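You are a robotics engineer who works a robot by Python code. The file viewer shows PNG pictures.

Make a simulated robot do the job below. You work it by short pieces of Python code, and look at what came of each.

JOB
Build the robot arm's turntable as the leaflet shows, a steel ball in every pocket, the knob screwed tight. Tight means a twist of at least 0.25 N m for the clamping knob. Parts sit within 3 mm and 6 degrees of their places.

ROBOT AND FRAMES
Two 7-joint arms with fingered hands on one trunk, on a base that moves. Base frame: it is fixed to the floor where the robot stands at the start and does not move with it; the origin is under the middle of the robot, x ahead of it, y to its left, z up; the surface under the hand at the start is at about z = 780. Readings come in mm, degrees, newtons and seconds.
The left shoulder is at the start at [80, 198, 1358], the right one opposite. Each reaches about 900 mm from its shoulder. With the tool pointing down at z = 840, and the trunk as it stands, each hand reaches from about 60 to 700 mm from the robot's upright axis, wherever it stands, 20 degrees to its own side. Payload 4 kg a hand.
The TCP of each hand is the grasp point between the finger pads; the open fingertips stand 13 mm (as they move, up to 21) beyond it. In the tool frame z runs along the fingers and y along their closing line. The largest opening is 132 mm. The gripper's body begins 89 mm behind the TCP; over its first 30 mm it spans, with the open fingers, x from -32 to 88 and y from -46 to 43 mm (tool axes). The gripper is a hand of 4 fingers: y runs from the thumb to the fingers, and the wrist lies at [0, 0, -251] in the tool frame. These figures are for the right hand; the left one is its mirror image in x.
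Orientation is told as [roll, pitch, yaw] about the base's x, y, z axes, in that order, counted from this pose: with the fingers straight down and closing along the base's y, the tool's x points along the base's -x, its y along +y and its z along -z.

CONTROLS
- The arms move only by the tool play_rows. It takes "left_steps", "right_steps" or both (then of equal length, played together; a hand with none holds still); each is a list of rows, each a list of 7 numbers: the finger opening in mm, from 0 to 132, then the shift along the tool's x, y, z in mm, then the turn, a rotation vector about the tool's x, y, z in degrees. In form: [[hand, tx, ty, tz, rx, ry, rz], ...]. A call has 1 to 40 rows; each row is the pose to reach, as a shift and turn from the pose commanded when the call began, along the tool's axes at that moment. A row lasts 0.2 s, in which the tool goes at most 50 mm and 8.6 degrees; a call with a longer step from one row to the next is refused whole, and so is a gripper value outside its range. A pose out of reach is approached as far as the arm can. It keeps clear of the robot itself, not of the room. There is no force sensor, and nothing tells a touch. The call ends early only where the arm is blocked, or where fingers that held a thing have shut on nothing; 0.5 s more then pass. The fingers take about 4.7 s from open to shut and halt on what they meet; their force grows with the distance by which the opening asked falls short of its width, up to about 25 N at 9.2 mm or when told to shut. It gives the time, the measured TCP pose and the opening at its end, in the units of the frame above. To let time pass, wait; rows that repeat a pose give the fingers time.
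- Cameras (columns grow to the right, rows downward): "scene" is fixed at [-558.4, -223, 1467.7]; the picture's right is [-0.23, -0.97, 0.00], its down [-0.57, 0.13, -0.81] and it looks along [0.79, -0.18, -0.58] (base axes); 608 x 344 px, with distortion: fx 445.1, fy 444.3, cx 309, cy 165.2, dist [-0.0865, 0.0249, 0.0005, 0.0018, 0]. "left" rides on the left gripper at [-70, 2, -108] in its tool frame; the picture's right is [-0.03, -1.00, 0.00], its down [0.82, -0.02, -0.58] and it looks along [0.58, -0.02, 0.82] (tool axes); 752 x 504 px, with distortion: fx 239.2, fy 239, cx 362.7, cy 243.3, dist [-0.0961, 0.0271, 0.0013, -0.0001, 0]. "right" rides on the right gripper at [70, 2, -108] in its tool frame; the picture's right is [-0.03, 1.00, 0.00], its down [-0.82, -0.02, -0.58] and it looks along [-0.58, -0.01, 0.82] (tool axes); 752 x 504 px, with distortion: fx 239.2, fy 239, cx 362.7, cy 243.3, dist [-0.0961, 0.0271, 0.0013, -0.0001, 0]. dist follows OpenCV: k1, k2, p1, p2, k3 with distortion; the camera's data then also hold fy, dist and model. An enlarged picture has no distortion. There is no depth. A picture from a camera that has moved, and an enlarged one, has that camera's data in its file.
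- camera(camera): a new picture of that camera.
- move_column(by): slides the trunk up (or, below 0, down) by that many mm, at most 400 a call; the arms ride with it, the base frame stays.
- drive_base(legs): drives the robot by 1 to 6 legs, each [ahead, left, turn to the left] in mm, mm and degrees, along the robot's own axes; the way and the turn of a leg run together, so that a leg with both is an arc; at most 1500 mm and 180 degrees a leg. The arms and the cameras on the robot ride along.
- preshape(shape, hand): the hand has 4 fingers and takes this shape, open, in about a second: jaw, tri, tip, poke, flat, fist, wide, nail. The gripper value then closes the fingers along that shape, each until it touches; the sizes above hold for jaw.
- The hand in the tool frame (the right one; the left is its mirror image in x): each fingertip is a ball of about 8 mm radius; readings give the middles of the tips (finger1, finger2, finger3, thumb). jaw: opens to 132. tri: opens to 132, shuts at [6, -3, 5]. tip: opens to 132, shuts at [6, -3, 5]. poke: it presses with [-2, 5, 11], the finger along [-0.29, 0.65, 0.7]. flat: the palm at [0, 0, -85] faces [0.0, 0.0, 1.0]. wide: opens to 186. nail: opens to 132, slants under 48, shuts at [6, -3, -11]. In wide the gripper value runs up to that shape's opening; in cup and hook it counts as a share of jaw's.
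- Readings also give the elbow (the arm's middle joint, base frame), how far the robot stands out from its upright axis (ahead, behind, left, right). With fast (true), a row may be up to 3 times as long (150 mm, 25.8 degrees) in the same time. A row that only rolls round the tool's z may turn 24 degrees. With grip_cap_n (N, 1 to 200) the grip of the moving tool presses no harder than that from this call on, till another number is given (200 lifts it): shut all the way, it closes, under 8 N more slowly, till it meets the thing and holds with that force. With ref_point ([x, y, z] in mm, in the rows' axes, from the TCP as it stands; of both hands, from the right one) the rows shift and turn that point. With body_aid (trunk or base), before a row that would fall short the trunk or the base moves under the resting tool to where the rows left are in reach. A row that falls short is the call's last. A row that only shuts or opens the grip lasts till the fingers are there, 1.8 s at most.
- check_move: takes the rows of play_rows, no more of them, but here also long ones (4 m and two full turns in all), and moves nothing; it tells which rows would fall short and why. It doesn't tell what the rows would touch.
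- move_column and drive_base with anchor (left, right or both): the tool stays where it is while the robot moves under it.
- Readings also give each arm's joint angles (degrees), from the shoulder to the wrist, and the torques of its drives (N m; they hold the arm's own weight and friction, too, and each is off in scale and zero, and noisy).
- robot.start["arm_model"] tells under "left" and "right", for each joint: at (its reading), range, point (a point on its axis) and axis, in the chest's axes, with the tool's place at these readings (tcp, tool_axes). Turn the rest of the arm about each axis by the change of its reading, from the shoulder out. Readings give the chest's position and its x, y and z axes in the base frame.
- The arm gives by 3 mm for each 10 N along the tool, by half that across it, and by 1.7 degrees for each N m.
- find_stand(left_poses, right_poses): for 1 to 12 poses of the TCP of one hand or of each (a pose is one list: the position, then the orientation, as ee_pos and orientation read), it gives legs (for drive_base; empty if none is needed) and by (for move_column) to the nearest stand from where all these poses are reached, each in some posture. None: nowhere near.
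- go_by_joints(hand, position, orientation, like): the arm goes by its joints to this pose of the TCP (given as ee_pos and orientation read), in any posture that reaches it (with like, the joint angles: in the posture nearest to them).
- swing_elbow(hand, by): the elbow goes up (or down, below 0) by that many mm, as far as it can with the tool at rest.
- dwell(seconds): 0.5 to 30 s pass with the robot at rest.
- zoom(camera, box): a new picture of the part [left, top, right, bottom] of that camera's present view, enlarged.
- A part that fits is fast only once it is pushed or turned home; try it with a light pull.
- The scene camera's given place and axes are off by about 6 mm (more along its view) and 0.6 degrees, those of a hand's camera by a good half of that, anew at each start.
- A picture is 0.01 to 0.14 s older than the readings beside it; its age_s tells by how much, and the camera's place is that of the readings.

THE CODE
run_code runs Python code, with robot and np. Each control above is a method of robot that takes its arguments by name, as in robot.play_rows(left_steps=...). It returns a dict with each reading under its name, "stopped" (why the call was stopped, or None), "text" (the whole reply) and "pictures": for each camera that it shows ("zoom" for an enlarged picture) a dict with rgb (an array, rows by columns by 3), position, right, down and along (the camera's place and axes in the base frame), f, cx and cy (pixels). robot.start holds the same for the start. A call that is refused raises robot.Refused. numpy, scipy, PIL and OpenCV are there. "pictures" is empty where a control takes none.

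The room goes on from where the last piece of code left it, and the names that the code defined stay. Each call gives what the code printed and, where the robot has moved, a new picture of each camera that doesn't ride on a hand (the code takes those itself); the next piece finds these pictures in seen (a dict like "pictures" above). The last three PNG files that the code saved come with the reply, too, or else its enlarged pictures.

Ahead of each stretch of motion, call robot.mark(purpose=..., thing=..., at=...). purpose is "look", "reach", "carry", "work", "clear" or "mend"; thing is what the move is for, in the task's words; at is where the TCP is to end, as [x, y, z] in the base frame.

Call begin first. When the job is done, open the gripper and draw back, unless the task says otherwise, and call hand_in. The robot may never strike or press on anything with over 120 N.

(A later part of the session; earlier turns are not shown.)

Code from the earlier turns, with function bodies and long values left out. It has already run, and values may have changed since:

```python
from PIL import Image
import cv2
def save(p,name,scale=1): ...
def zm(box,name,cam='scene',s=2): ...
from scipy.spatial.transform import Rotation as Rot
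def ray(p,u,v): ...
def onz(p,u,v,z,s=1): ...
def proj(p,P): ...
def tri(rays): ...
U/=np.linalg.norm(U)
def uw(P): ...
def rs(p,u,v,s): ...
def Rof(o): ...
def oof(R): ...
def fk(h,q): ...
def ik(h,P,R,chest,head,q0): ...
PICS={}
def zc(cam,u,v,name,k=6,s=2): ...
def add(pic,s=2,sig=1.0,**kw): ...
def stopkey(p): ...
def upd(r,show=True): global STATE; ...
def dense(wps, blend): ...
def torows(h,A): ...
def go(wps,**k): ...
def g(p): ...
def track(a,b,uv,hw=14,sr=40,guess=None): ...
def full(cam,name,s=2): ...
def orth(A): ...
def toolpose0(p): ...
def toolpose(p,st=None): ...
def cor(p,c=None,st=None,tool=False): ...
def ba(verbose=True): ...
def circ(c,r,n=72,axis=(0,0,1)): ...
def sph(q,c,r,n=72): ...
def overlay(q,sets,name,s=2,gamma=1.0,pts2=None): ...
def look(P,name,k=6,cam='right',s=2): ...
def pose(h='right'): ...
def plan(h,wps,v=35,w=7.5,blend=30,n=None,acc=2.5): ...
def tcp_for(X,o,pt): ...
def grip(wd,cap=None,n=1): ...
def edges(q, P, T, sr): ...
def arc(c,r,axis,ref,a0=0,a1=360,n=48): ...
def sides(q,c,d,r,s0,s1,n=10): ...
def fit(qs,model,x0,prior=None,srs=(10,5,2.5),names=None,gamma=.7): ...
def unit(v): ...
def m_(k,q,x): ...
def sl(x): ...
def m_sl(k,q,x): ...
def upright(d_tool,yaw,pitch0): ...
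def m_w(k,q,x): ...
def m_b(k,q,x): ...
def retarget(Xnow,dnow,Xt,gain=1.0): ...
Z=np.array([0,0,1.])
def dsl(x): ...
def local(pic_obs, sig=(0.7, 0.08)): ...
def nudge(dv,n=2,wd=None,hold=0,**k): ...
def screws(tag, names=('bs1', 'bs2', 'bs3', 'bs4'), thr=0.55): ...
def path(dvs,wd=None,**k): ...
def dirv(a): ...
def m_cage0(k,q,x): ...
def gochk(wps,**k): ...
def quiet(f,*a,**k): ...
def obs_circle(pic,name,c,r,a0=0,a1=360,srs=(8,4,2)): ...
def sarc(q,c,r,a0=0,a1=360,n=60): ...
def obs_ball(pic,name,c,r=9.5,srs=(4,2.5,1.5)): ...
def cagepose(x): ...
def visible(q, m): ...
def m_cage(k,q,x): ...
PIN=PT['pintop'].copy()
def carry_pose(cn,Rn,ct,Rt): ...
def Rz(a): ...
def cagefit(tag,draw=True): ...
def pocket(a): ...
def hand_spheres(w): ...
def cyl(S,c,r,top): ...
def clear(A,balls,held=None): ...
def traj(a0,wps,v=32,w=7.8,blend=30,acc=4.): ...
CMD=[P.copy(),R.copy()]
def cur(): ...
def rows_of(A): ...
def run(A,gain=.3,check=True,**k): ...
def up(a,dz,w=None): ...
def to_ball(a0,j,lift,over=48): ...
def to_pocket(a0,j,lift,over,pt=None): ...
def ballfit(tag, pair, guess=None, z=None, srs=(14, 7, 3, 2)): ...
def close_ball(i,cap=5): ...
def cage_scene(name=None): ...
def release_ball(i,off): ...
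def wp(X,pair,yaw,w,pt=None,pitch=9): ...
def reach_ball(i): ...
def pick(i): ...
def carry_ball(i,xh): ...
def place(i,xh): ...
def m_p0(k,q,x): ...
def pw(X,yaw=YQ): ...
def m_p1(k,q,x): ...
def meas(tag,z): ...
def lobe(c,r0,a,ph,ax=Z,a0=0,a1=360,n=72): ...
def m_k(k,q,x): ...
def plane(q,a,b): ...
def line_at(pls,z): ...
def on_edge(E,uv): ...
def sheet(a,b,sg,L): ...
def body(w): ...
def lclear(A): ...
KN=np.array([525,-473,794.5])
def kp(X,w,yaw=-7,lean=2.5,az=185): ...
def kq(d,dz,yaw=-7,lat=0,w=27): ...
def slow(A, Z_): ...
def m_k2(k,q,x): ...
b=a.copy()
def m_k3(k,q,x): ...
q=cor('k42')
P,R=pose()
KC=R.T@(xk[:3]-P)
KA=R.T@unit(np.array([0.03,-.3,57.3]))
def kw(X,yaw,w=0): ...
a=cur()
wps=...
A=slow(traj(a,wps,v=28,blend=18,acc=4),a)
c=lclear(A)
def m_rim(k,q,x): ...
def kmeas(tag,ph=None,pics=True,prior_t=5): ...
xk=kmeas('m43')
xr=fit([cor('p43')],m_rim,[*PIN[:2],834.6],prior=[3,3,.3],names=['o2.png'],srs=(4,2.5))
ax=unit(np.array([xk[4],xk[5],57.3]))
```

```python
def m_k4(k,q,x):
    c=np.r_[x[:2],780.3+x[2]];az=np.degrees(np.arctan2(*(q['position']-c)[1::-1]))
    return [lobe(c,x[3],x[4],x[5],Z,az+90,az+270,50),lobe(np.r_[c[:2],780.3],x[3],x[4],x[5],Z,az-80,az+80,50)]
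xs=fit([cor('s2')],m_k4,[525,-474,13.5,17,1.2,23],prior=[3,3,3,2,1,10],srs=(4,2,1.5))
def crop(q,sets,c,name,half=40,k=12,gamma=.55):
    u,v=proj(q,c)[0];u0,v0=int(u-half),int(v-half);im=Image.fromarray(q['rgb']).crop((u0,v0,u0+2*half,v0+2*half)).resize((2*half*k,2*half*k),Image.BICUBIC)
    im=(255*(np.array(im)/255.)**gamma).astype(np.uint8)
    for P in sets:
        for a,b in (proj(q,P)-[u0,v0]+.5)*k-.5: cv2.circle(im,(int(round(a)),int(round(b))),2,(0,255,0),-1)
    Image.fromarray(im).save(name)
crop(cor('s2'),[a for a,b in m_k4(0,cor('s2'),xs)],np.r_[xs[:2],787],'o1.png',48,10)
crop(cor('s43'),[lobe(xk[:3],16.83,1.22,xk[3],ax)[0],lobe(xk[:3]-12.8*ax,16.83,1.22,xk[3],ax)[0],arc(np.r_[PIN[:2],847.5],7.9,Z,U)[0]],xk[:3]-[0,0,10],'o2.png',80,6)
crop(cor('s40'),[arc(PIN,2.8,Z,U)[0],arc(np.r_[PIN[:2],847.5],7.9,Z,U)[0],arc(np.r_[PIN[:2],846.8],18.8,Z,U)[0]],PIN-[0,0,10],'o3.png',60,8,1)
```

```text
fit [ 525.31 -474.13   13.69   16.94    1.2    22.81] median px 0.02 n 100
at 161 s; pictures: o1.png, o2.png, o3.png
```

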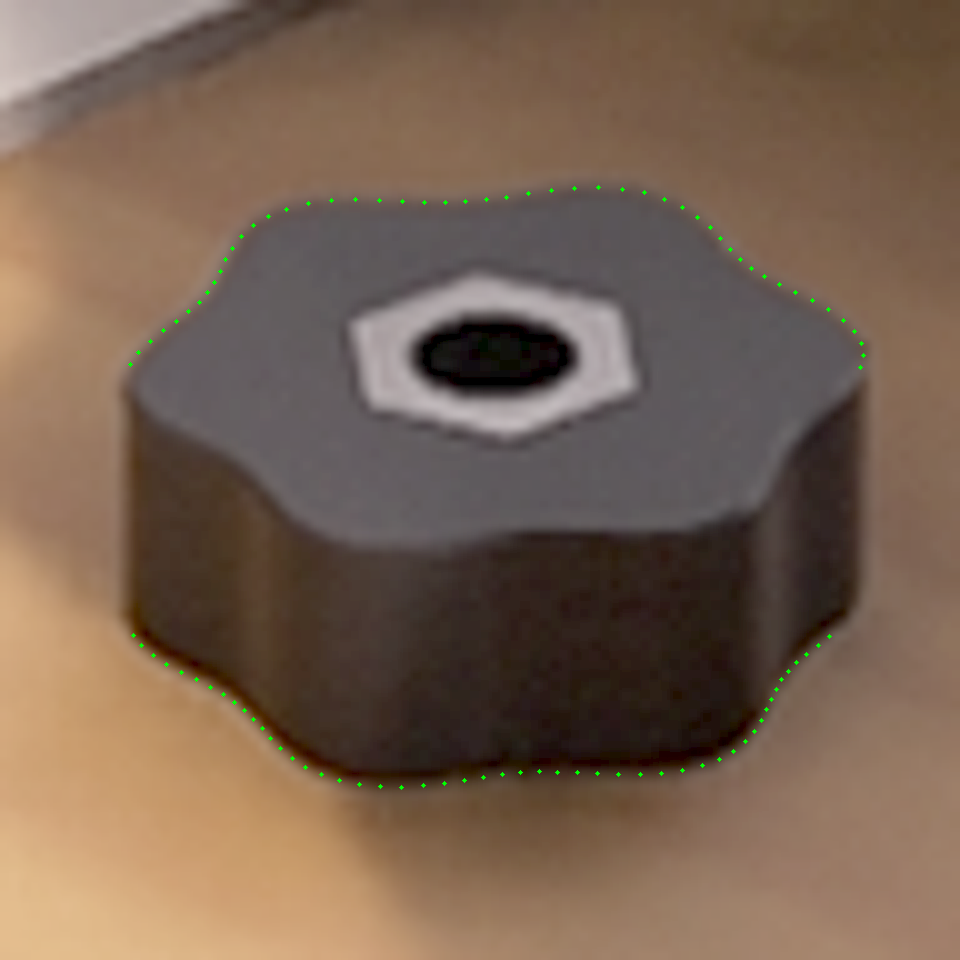

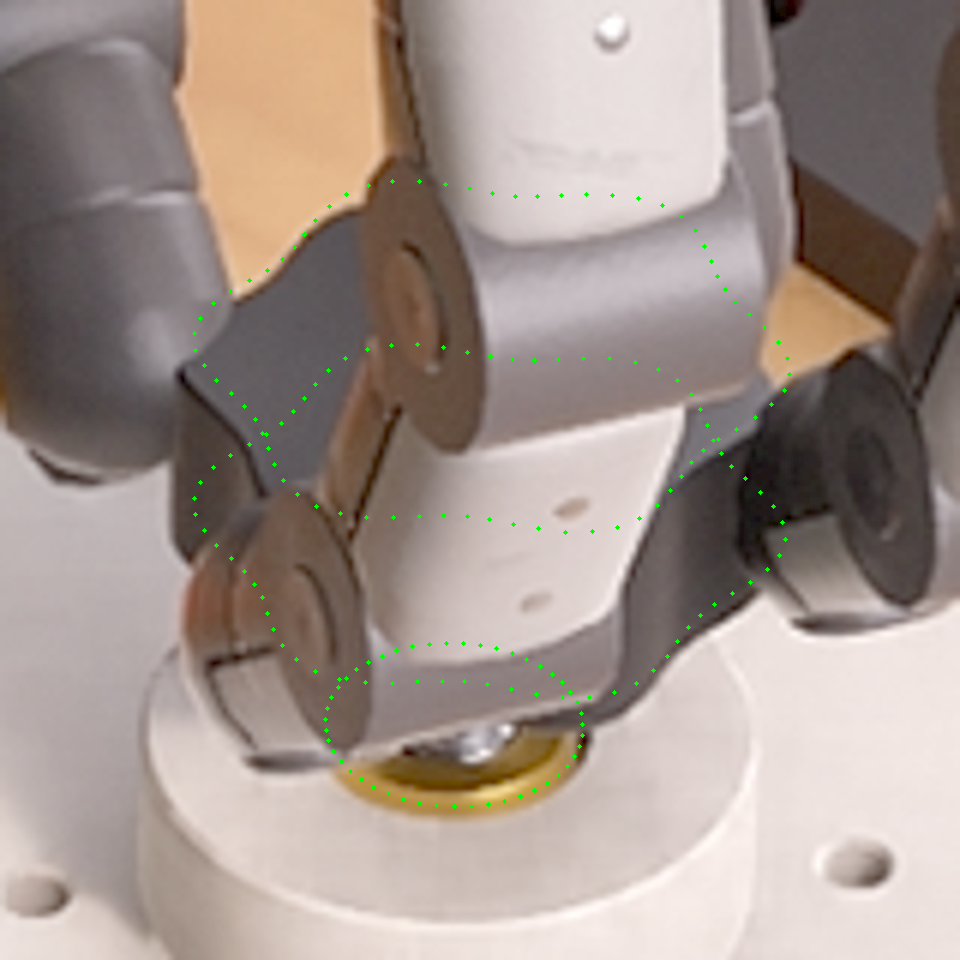

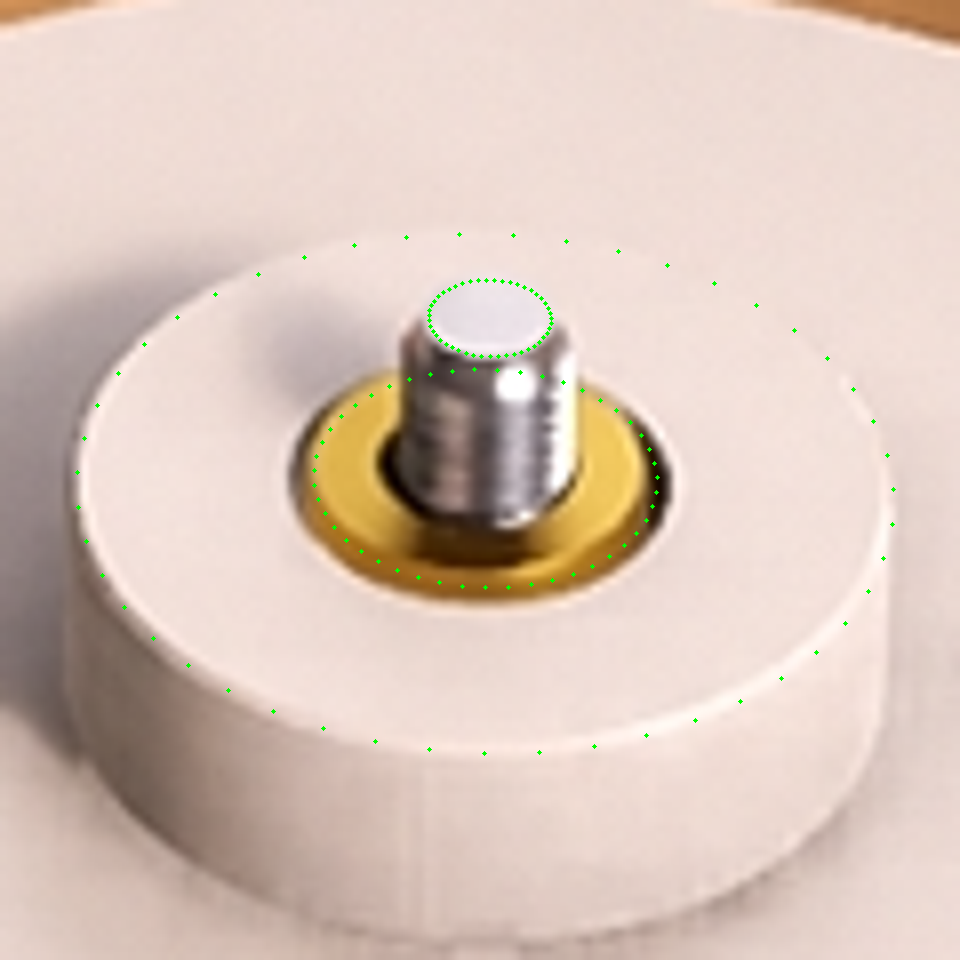

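```python
R0,AL,HK=17.22,1.24,13.1
def m_k3(k,q,x):
    c=x[:3];ax=unit(np.array([x[4],x[5],57.3]));az=np.degrees(np.arctan2(*(q['position']-c)[1::-1]))
    out=[lobe(c,R0,AL,x[3],ax,az+a0,az+a1,n) for a0,a1,n in((-20,20,10),(60,125,18),(158,202,12),(235,300,18))]
    return out+[lobe(c-HK*ax,R0,AL,x[3],ax,az-18,az+18,14),arc(c+.7*ax,4.3,ax,U,0,360,24)]
q=cor('k41')
print(fit([q],m_k3,[524.9,-474.4,793.5,23,0,0],prior=[3,3,3,10,5,5],srs=(16,8,4,2.5)))
KC=np.array([-2,0,1.8])
xk=kmeas('m43b');ax=unit(np.array([xk[4],xk[5],57.3]))
crop(cor('s43'),[lobe(xk[:3],R0,AL,xk[3],ax)[0],lobe(xk[:3]-HK*ax,R0,AL,xk[3],ax)[0]]+[arc(c,8,cor('s43')['position']-c,Z)[0] for c in toolpose(PICS['m43bk'])[0]+np.array([[18,14.6,5],[-18,15,5],[-18,-15,5],[18,-14.6,5]])@pose()[1].T],xk[:3]-[0,0,10],'o2.png',100,5)
q=cor('m43bk',tool=True)
overlay(q,[arc(c,8,q['position']-c,Z)[0] for c in np.array([[18,14.6,5],[-18,15,5],[-18,-15,5],[18,-14.6,5]])],'o3.png',gamma=.6)
```

```text
fit [ 525.45 -474.52  793.13   22.55    0.05    0.77] median px 0.27 n 96
[ 525.45 -474.52  793.13   22.55    0.05    0.77]
bs1 0.98 70 [-0.  0.]
bs2 0.94 70 [-0.  0.]
stop [ 0.59 -0.03 -0.71  0.01 -0.   -0.  ] res [ 0.04 -0.06 -0.07  0.02]
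fit [ 172.2  -420.84  873.34  129.85    0.08    0.43] median px 0.34 n 94
top off [ 0.08 -0.16] z 873.34 bottom off [ 0.06 -0.26] in tool [-2.09  0.08  2.  ] [-2.71  0.45] rel angle -0.06 TCP [ 172.68 -422.96  875.25]
at 161 s; pictures: o1.png, o2.png, o3.png
```

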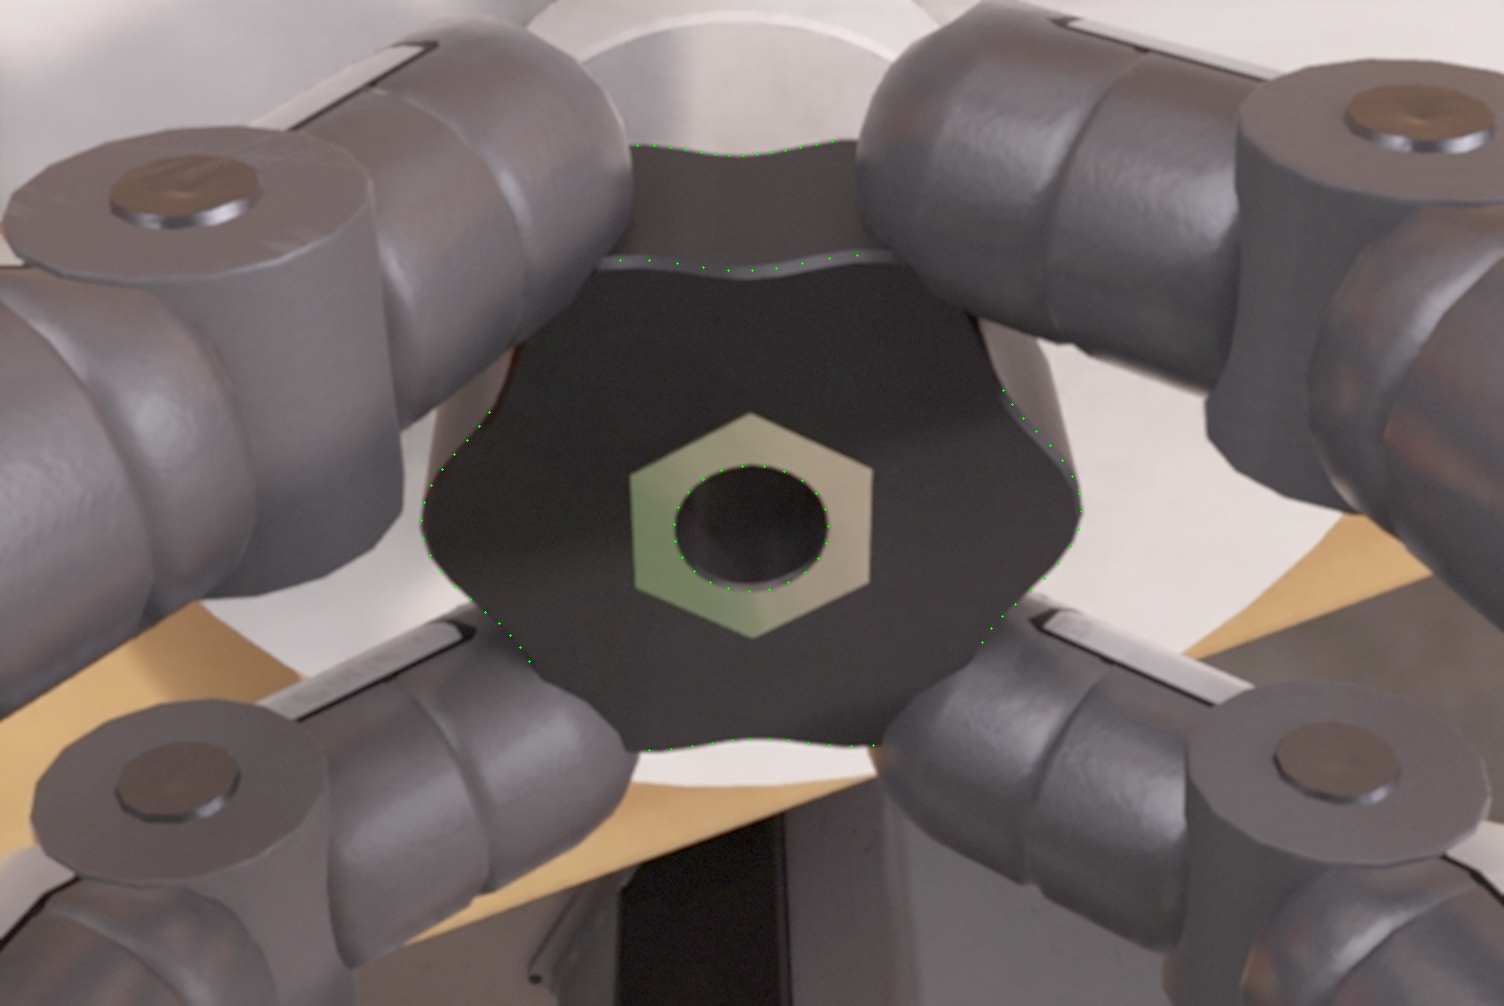

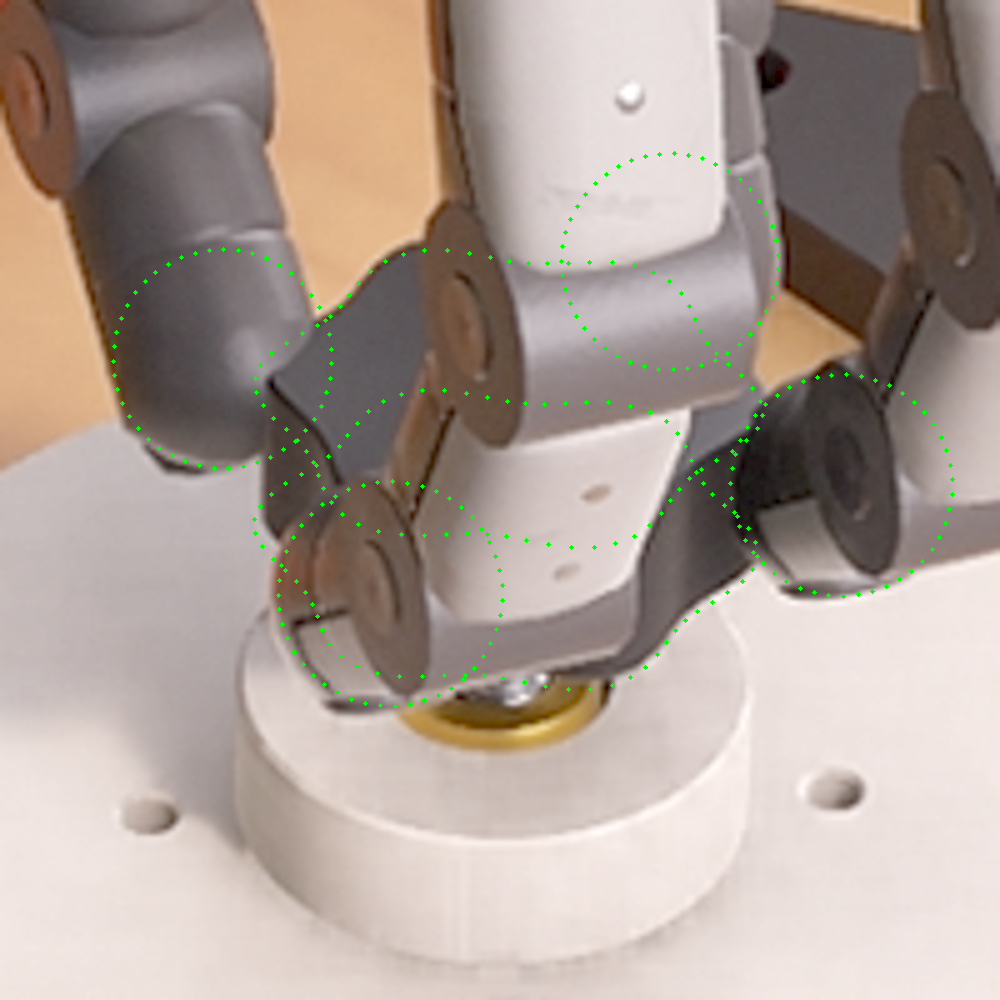

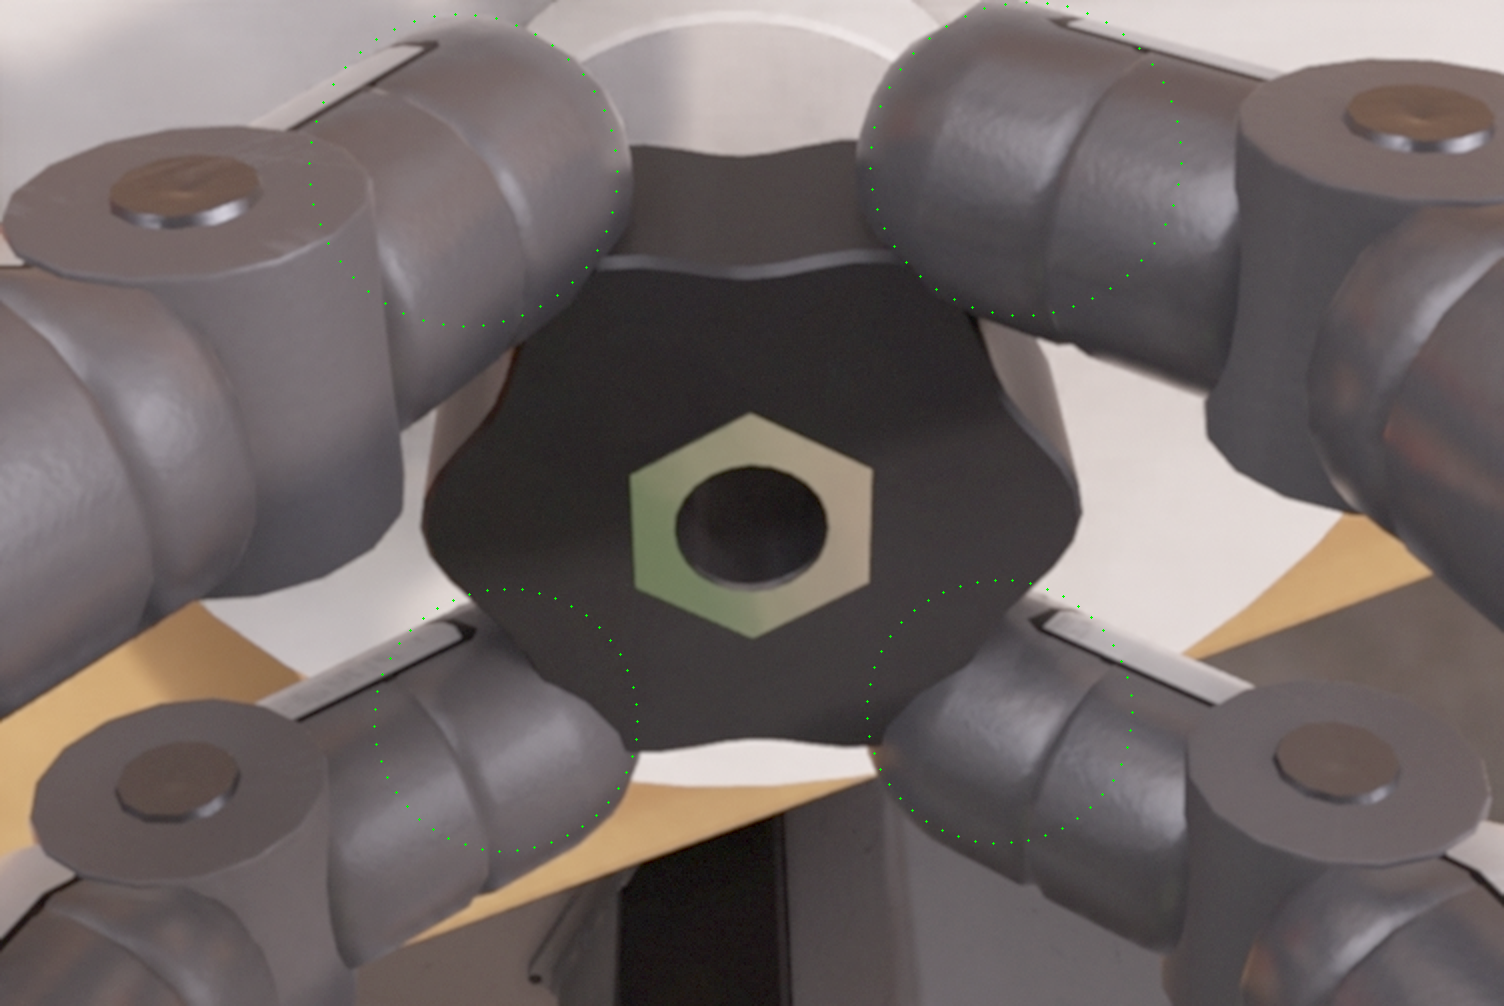

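```python
R0,AL,HK=17.15,1.24,13.05;KC=np.array([-1.8,.08,1.5]);KA=unit(np.array([-2.5,.55,-57.3]))
a=cur();b=a.copy();b[2]-=5.5
r=run(traj(a,[b],v=2.5,acc=2),gain=0)
xk=kmeas('m44');look(PIN,'s44',6,'scene')
```

```text
t 162.2 stopped None pos [172.1, -422.3, 871.2] ori [0.6, -2.2, 99.9] grip 13.7 
 tips [[18.1, 14.5, 5.3], [-17.6, 15.3, 5.3], [-18.6, -14.8, 5.0], [17.8, -14.7, 5.2]] 
 q [70.4, -40.3, 75.1, 68.1, 130.2, 132.9, -147.7] tau [-0.02, 5.27, 9.4, 5.57, -0.1, -0.08, -0.06] chest z 1333.9
4 rows; err [ 0.22 -0.69  0.75] [-0.04  0.12 -0.07]
bs1 0.98 70 [-0.68 -0.6 ]
bs2 0.93 70 [-0.84 -0.71]
stop [ 0.77  0.68 -0.29  0.01 -0.01 -0.  ] res [-0.   -0.03 -0.05  0.04]
fit [ 172.63 -419.72  869.01  129.95    0.29    0.89] median px 0.34 n 96
top off [0.52 0.96] z 869.01 bottom off [0.45 0.74] in tool [-1.75  0.1   1.46] [-3.05  0.17] rel angle 0.06 TCP [ 173.05 -421.48  870.39]
at 162 s; pictures: scene, m44k.png, o1.png, s44.png
```

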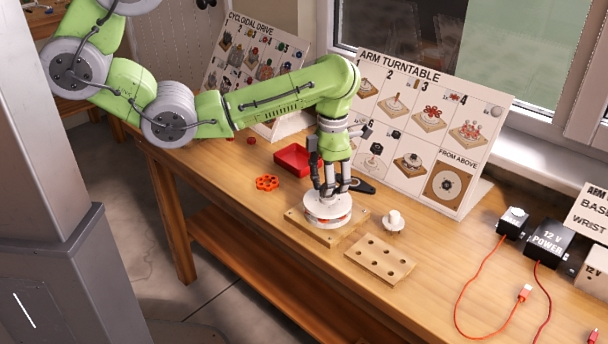

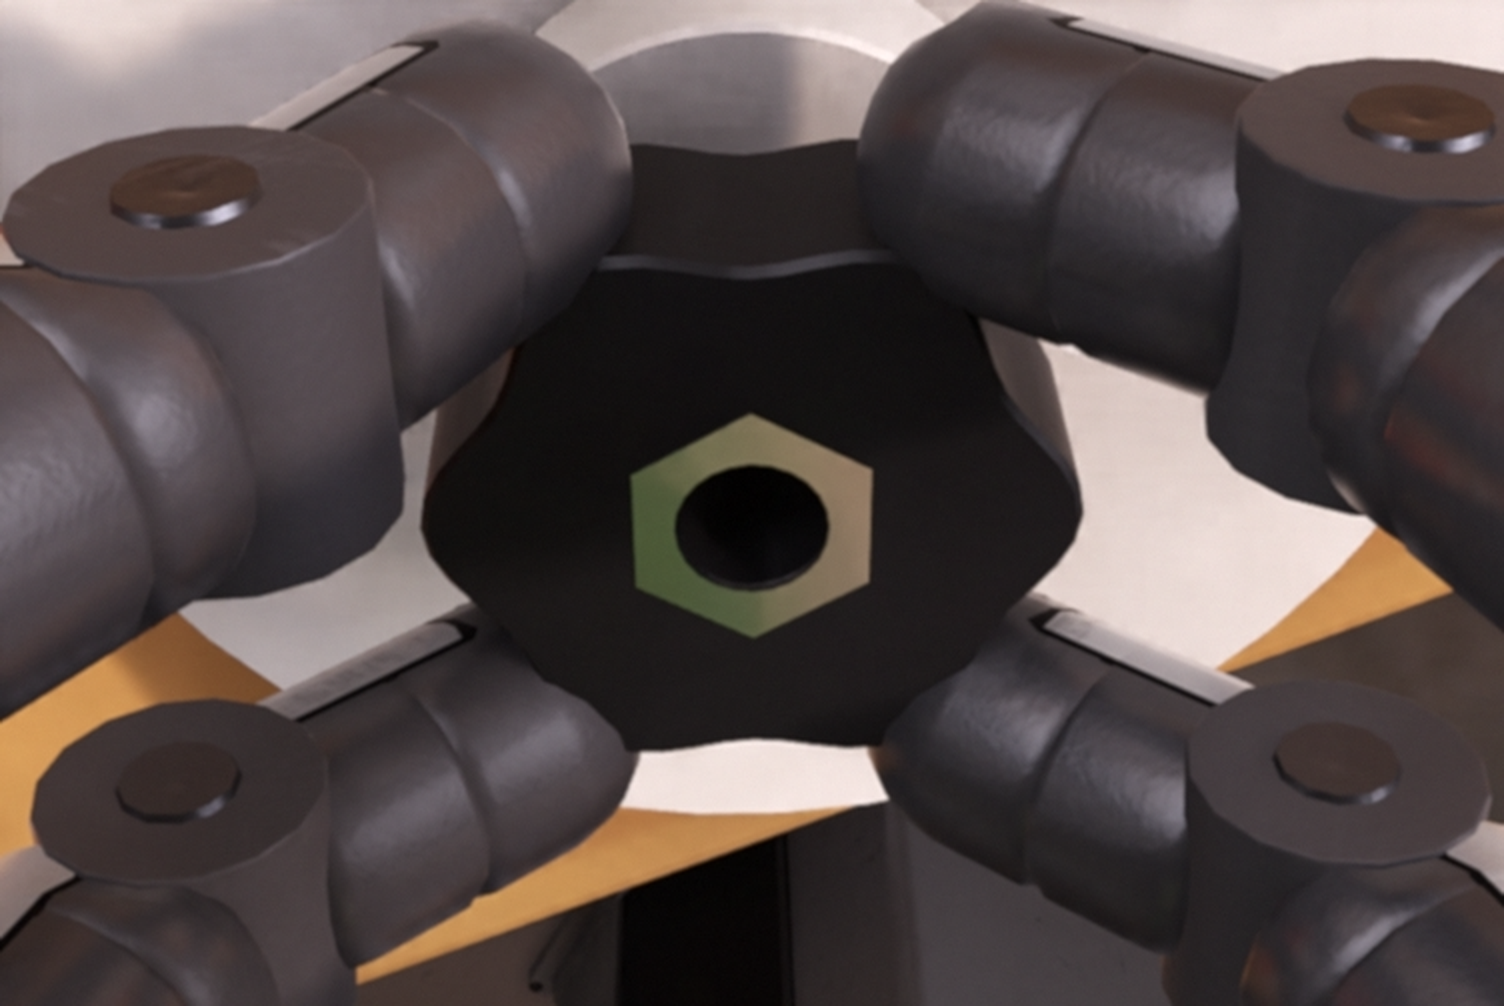

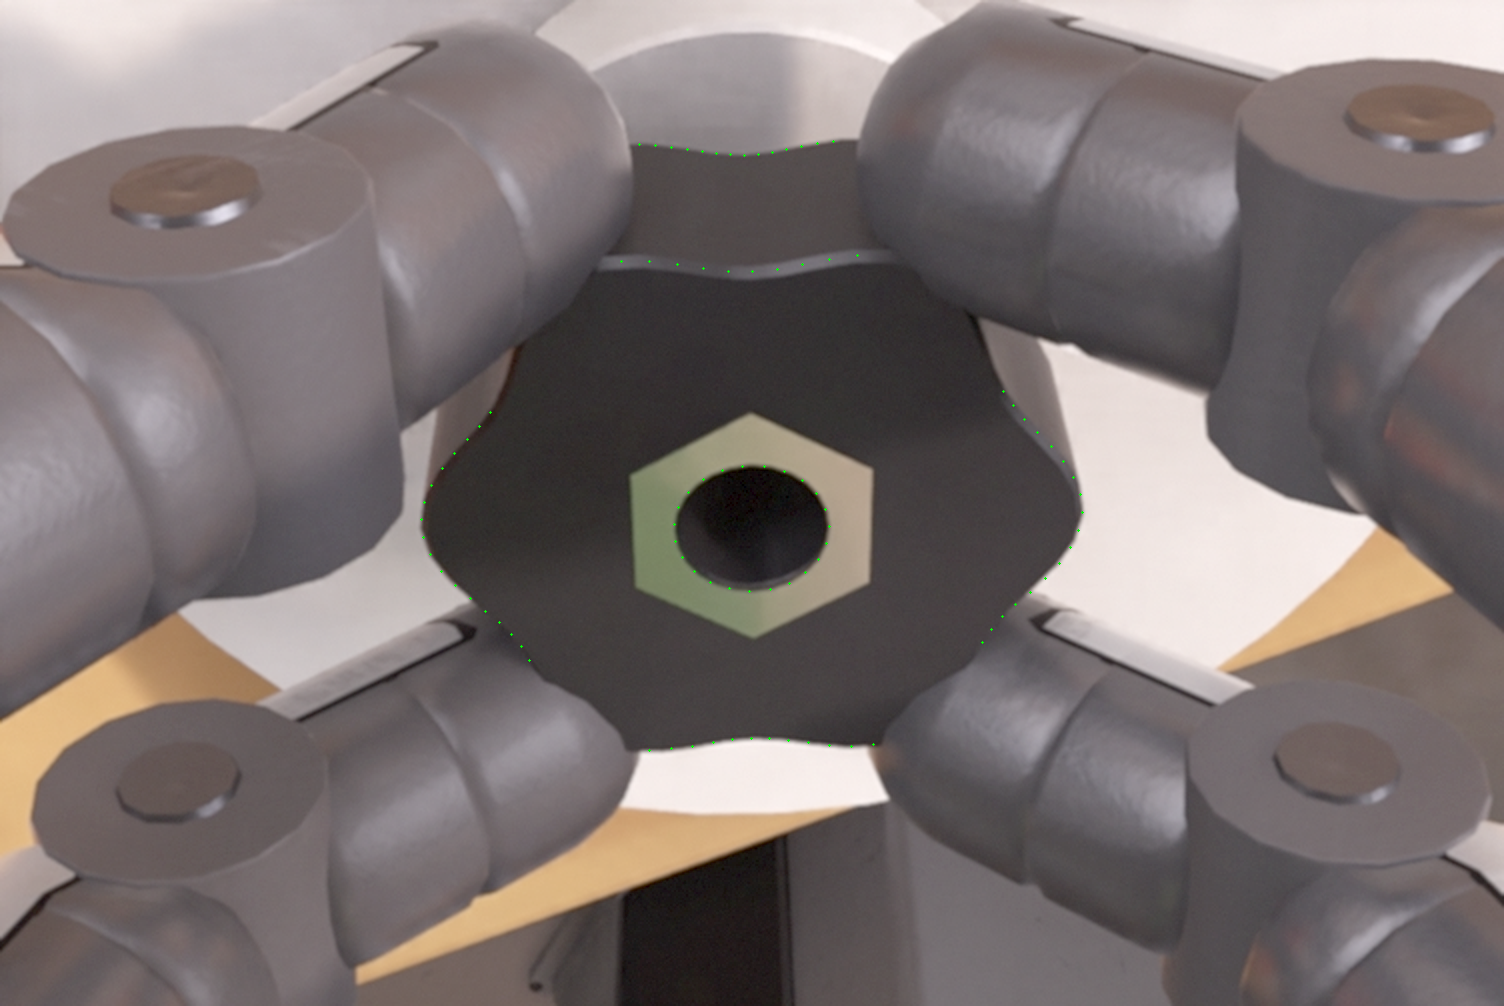

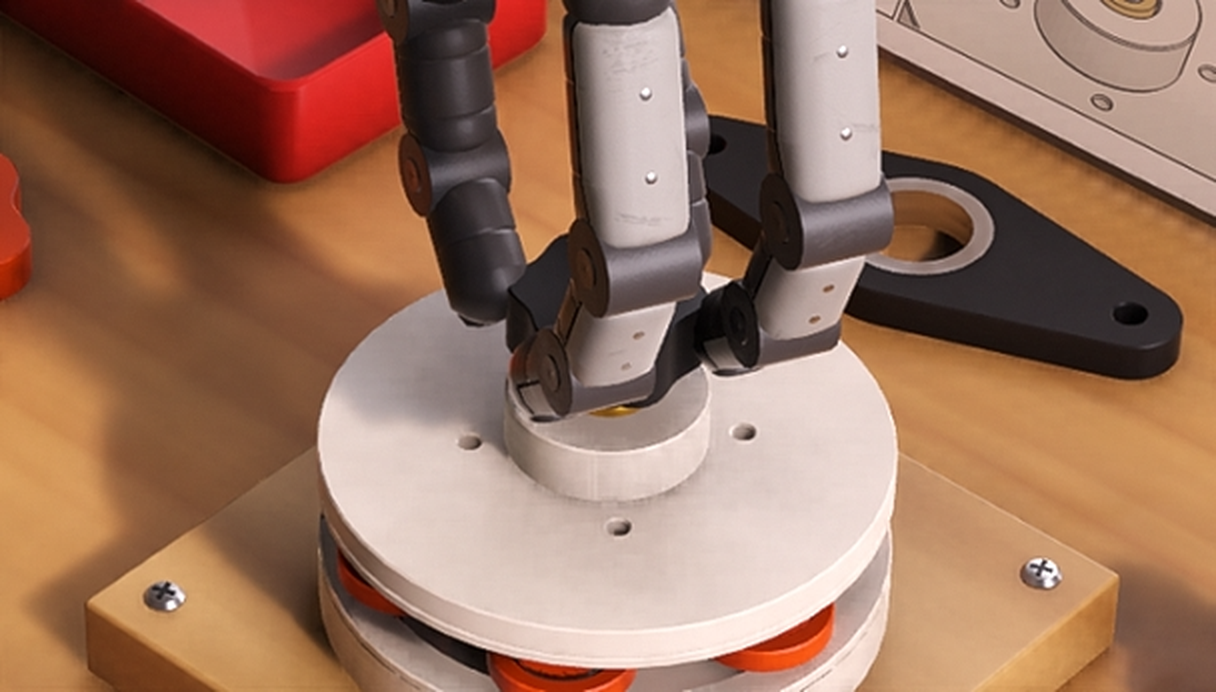

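```python
a=cur();b=a.copy();b[:3]+=[-.45,-.8,-.4];c=b.copy();c[2]-=1.8
r=run([b,(b+c)/2,c],gain=0)
xk=kmeas('m45')
```

```text
t 162.9 stopped None pos [172.0, -421.3, 868.6] ori [0.5, -2.3, 99.8] grip 13.7 
 tips [[18.1, 14.5, 5.3], [-17.6, 15.3, 5.3], [-18.6, -14.8, 5.0], [17.8, -14.7, 5.2]] 
 q [70.7, -39.8, 74.5, 67.9, 130.7, 132.4, -147.5] tau [-0.19, 5.72, 9.54, 5.84, -0.4, -0.43, -0.03] chest z 1333.9
3 rows; err [-0.    0.09  0.86] [ 0.07  0.07 -0.1 ]
bs1 0.98 70 [-0.51  0.38]
bs2 0.94 70 [-1.14  0.06]
stop [ 0.89 -0.1  -0.99  0.01 -0.    0.04] res [ 0.1  -0.02 -0.13 -0.03]
fit [ 172.26 -420.4   866.2   130.27    0.56    1.05] median px 0.27 n 95
top off [0.14 0.28] z 866.2 bottom off [0.01 0.02] in tool [-1.83 -0.1   1.48] [-3.25 -0.19] rel angle 0.37 TCP [ 172.51 -422.27  867.6 ]
at 163 s; pictures: scene, m45k.png, o1.png
```

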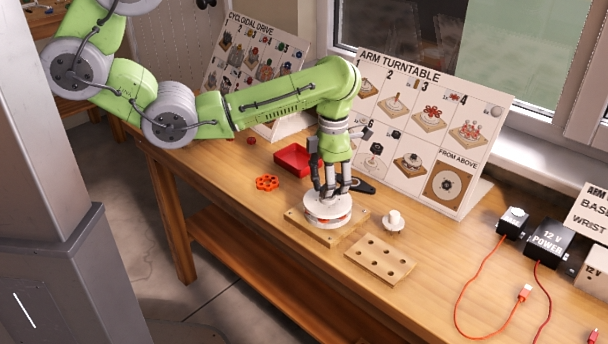

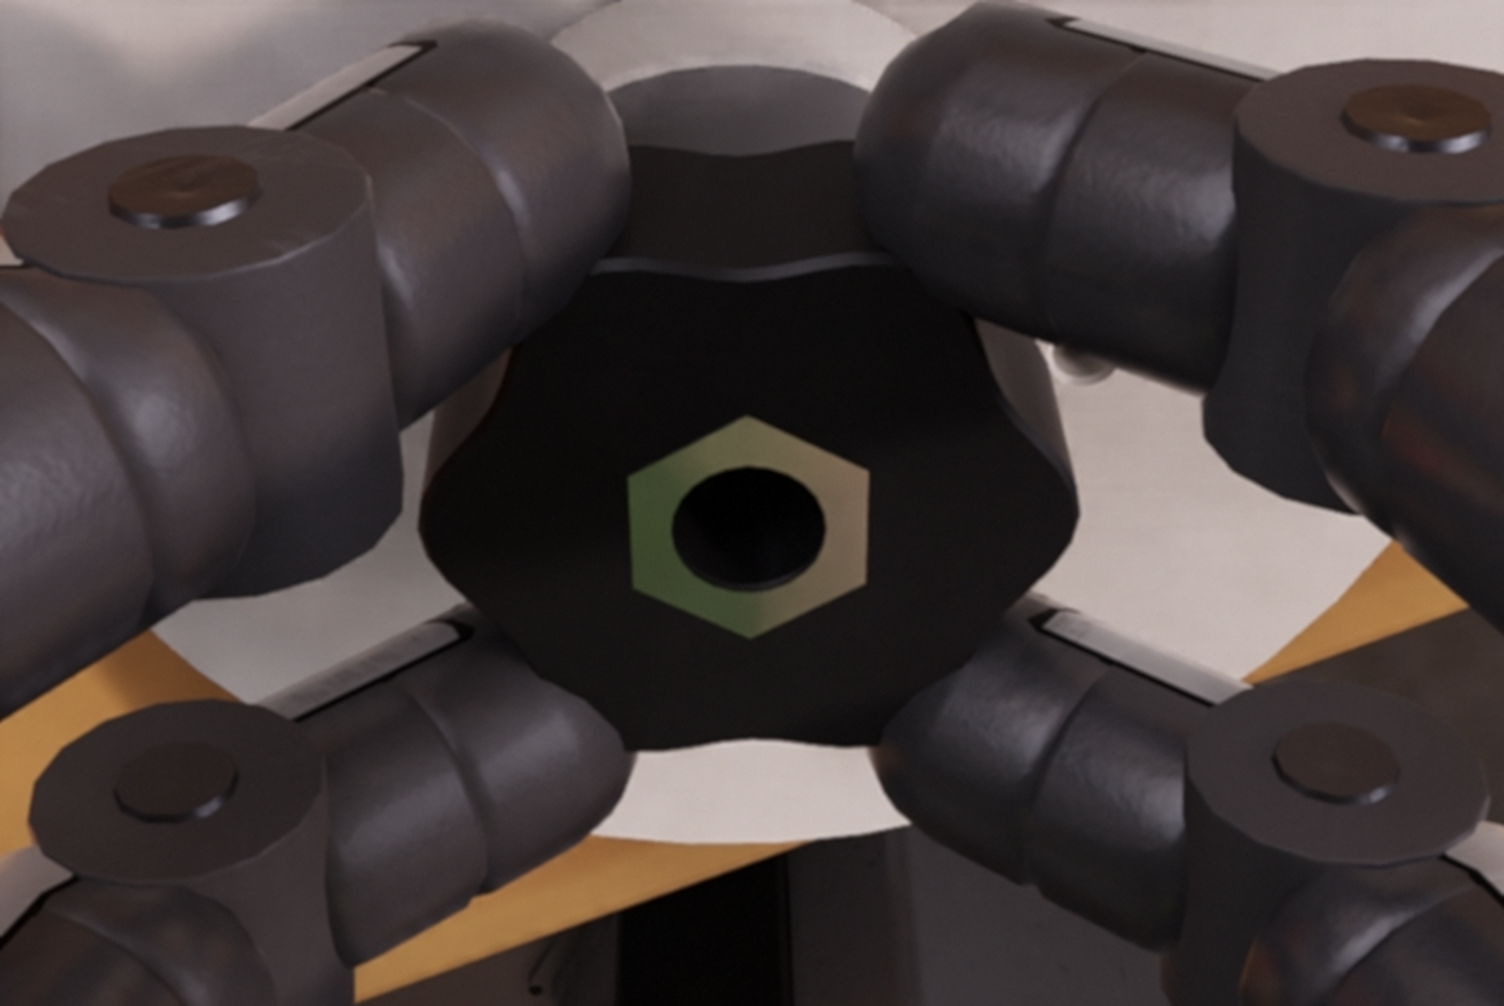

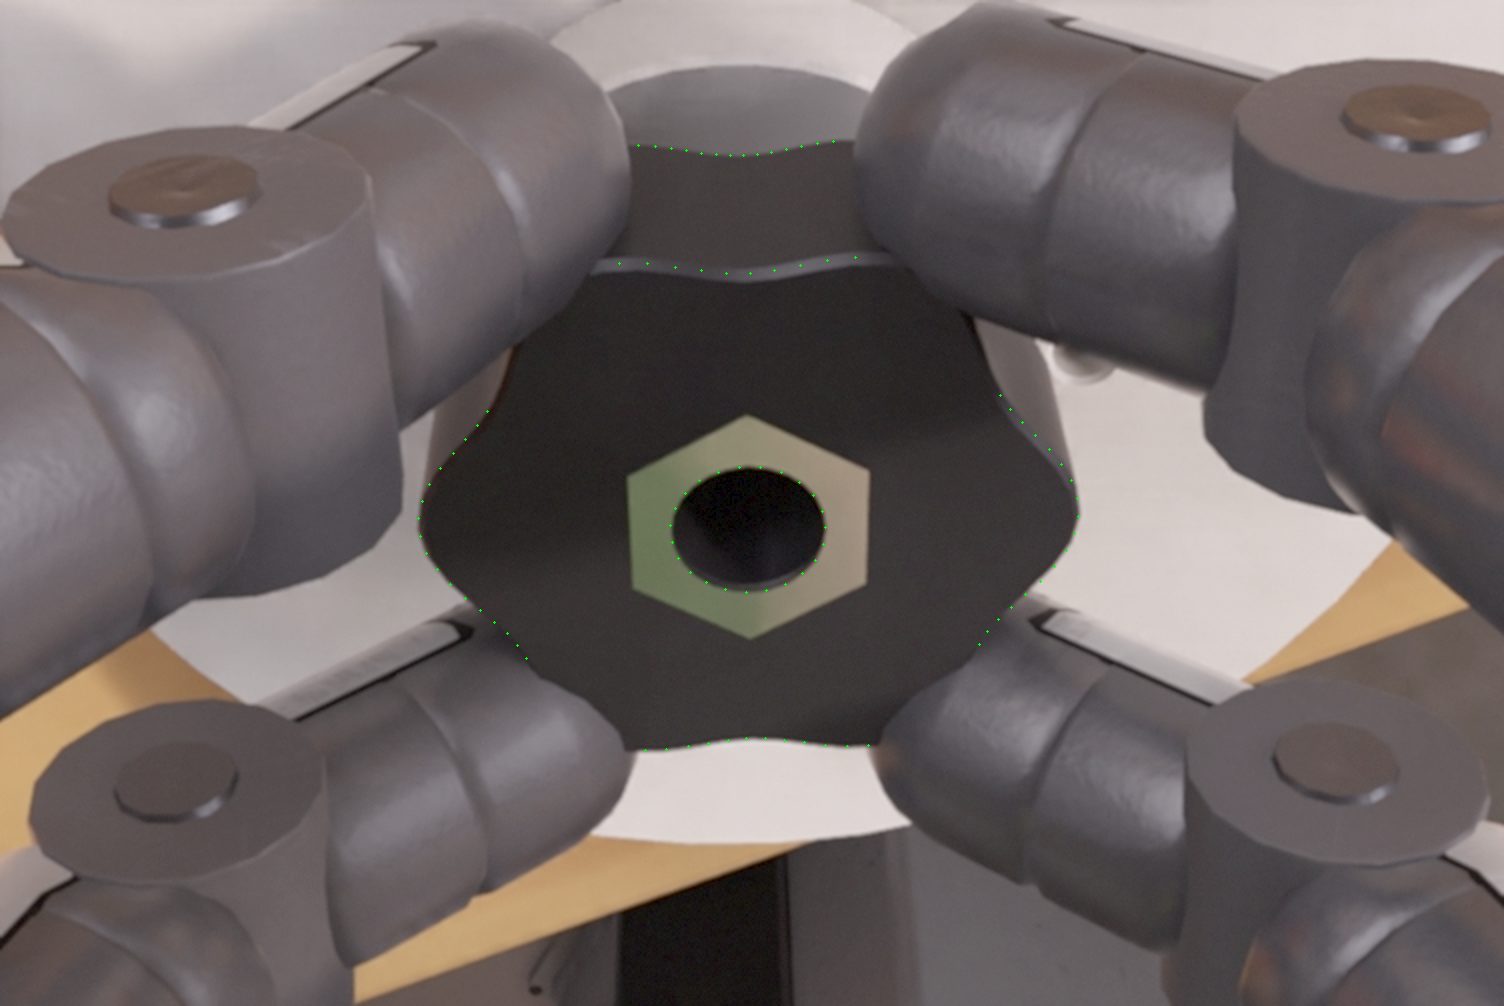

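```python
a=cur();b=a.copy();b[:3]+=[.15,0,-1.8]
r=run([(a+b)/2,b],gain=0)
xk=kmeas('m46',pics=False)
```

```text
t 163.5 stopped None pos [172.0, -421.3, 868.3] ori [0.5, -2.2, 99.8] grip 13.7 
 tips [[18.1, 14.5, 5.3], [-17.6, 15.3, 5.3], [-18.6, -14.8, 5.0], [17.8, -14.7, 5.2]] 
 q [70.6, -39.7, 74.3, 68.0, 130.8, 132.2, -147.3] tau [-0.36, 4.67, 7.99, 5.01, -0.34, -0.49, -0.03] chest z 1333.9
2 rows; err [-0.14  0.09  2.39] [-0.04  0.07 -0.11]
bs1 0.98 70 [-0.43  0.43]
bs2 0.93 70 [-1.06  0.11]
stop [ 0.81 -0.16 -0.99  0.01 -0.    0.04] res [ 0.1  -0.02 -0.13 -0.03]
fit [ 172.16 -420.45  866.17  129.79    0.12    1.13] median px 0.35 n 95
top off [0.04 0.23] z 866.17 bottom off [ 0.01 -0.04] in tool [-1.85 -0.06  1.24] [-3.29  0.26] rel angle -0.1 TCP [ 172.43 -422.33  867.33]
at 164 s; pictures: scene, m46k.png
```

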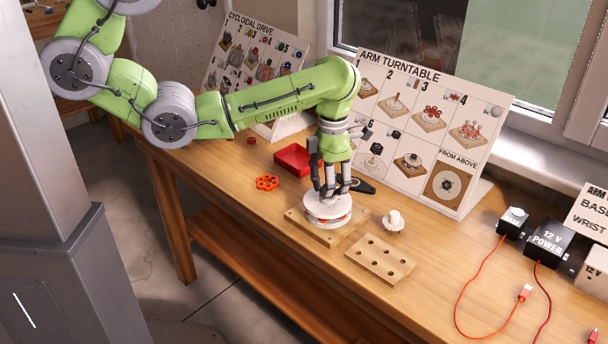

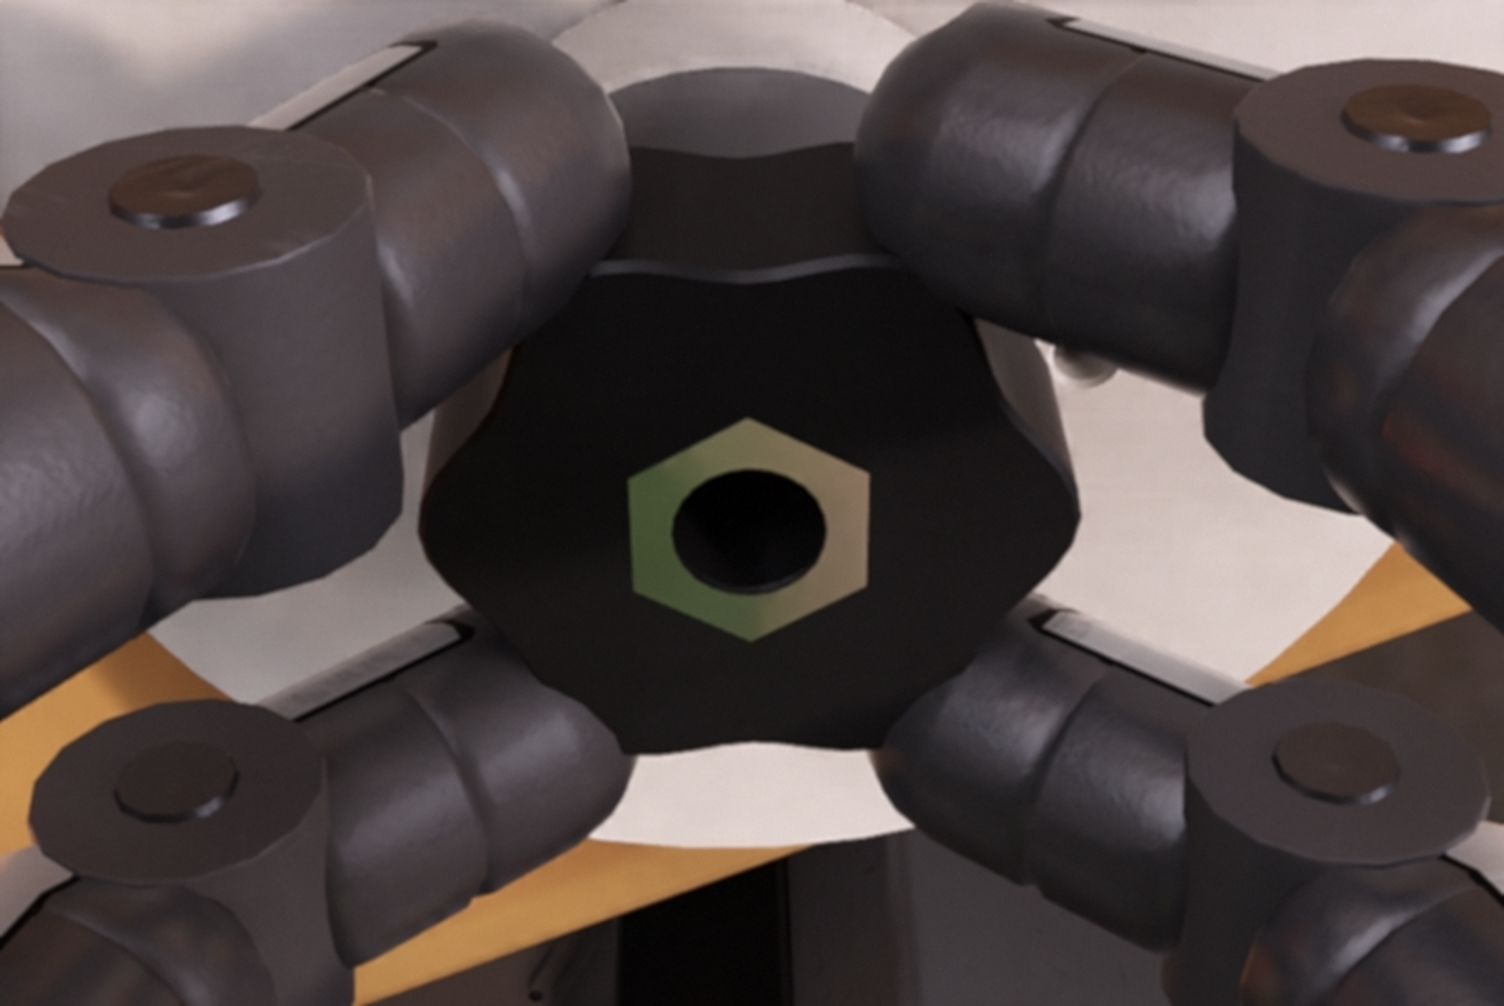

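```python
def prof(total,vmax,acc=2):
    n=1
    def f(n):
        k=np.arange(n)+1;return np.minimum(1,np.minimum(k,n+1-k)/acc)
    while f(n).sum()*vmax<abs(total): n+=1
    s=np.cumsum(f(n));return s/s[-1]
def turn(ang,dz,c_tool,w=0,vmax=8.3,acc=2):
    P0,R0_=CMD;c=P0+R0_@c_tool;A=[]
    for s in prof(ang,vmax,acc):
        Rd=Rot.from_euler('z',ang*s,degrees=True).as_matrix();A.append(np.r_[c+Rd@(P0-c)+[0,0,dz*s],oof(Rd@R0_),w])
    return np.array(A)
A=turn(-300,-.8,KC);print(len(A),CMD[0]+CMD[1]@KC-PIN);print(np.round(rows_of(A)[18:26],1))
robot.mark(purpose='work',thing='knob',at=[float(v) for v in A[-1,:3]])
r=run(A,gain=0)
xk=kmeas('m47');look(PIN,'s47',6,'scene')
```

```text
38 [-0.77  0.23  7.57]
[[   0.    -3.4    1.1    0.5    5.8   -1.3  149.9]
 [   0.    -3.5    0.9    0.6    6.1   -1.4  158. ]
 [   0.    -3.6    0.6    0.6    6.5   -1.4  166.1]
 [   0.    -3.7    0.4    0.6    6.8   -1.5  174.2]
 [   0.    -3.7    0.1    0.6   -6.9    1.5 -177.4]
 [   0.    -3.7   -0.2    0.6   -6.6    1.5 -169.3]
 [   0.    -3.6   -0.4    0.7   -6.3    1.4 -161.2]
 [   0.    -3.5   -0.7    0.7   -5.9    1.3 -153.1]]
right hand would fall short: row 23, 24, 25, 26, 27, 28, 29, 30, 31, 32, 33, 34, 35, 36, 37, 38 (row 23: joint 3, 7 at its end (1 is at the shoulder); short by 1.0 mm and 142.0 degrees; another posture of the arm reaches the last pose; with body_aid the robot looks for a place from which the rows are in reach)
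right fingertips at the last pose, as now bent (base frame): [[185.0, -440.0, 859.0], [151.0, -429.0, 860.0], [161.0, -400.0, 860.0], [195.0, -414.0, 859.0]]
Traceback (most recent call last):
  File "code98", line 14, in <module>
    r=run(A,gain=0)
  File "code51", line 48, in run
    if not ck.startswith('every'): print(ck);raise RuntimeError('reach')
                                             ^^^^^^^^^^^^^^^^^^^^^^^^^^^
RuntimeError: reach
at 164 s; pictures: scene
```

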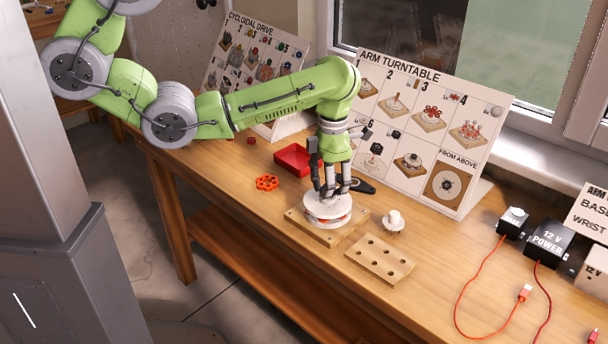

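```python
r=run(turn(-150,-.3,KC),gain=0)
xk=kmeas('m47');look(PIN,'s47',6,'scene')
```

```text
t 167.9 stopped None pos [169.6, -417.9, 867.2] ori [0.2, -2.2, -49.9] grip 13.8 
 tips [[18.5, 13.0, 5.1], [-17.6, 15.3, 5.3], [-18.6, -14.8, 5.0], [17.8, -14.7, 5.2]] 
 q [72.8, -27.7, 45.9, 93.8, 125.5, 143.1, -6.7] tau [-0.55, 4.08, 6.79, 4.98, -0.32, -0.33, -0.02] chest z 1333.8
20 rows; err [0.23 0.03 1.45] [-0.17  0.17  0.16]
bs3 0.9 70 [-0.78  0.06]
bs4 0.95 70 [-0.53  0.24]
stop [ 0.67 -0.17 -0.41 -0.01 -0.01 -0.  ] res [ 0.05  0.01 -0.03 -0.  ]
fit [ 172.32 -420.81  865.6   -18.96    2.15   -1.26] median px 0.42 n 96
top off [ 0.2  -0.13] z 865.6 bottom off [-0.32  0.18] in tool [-2.02 -0.01  1.16] [-4.6   1.09] rel angle 0.91 TCP [ 170.99 -419.22  866.68]
at 168 s; pictures: scene, m47k.png, o1.png, s47.png
```

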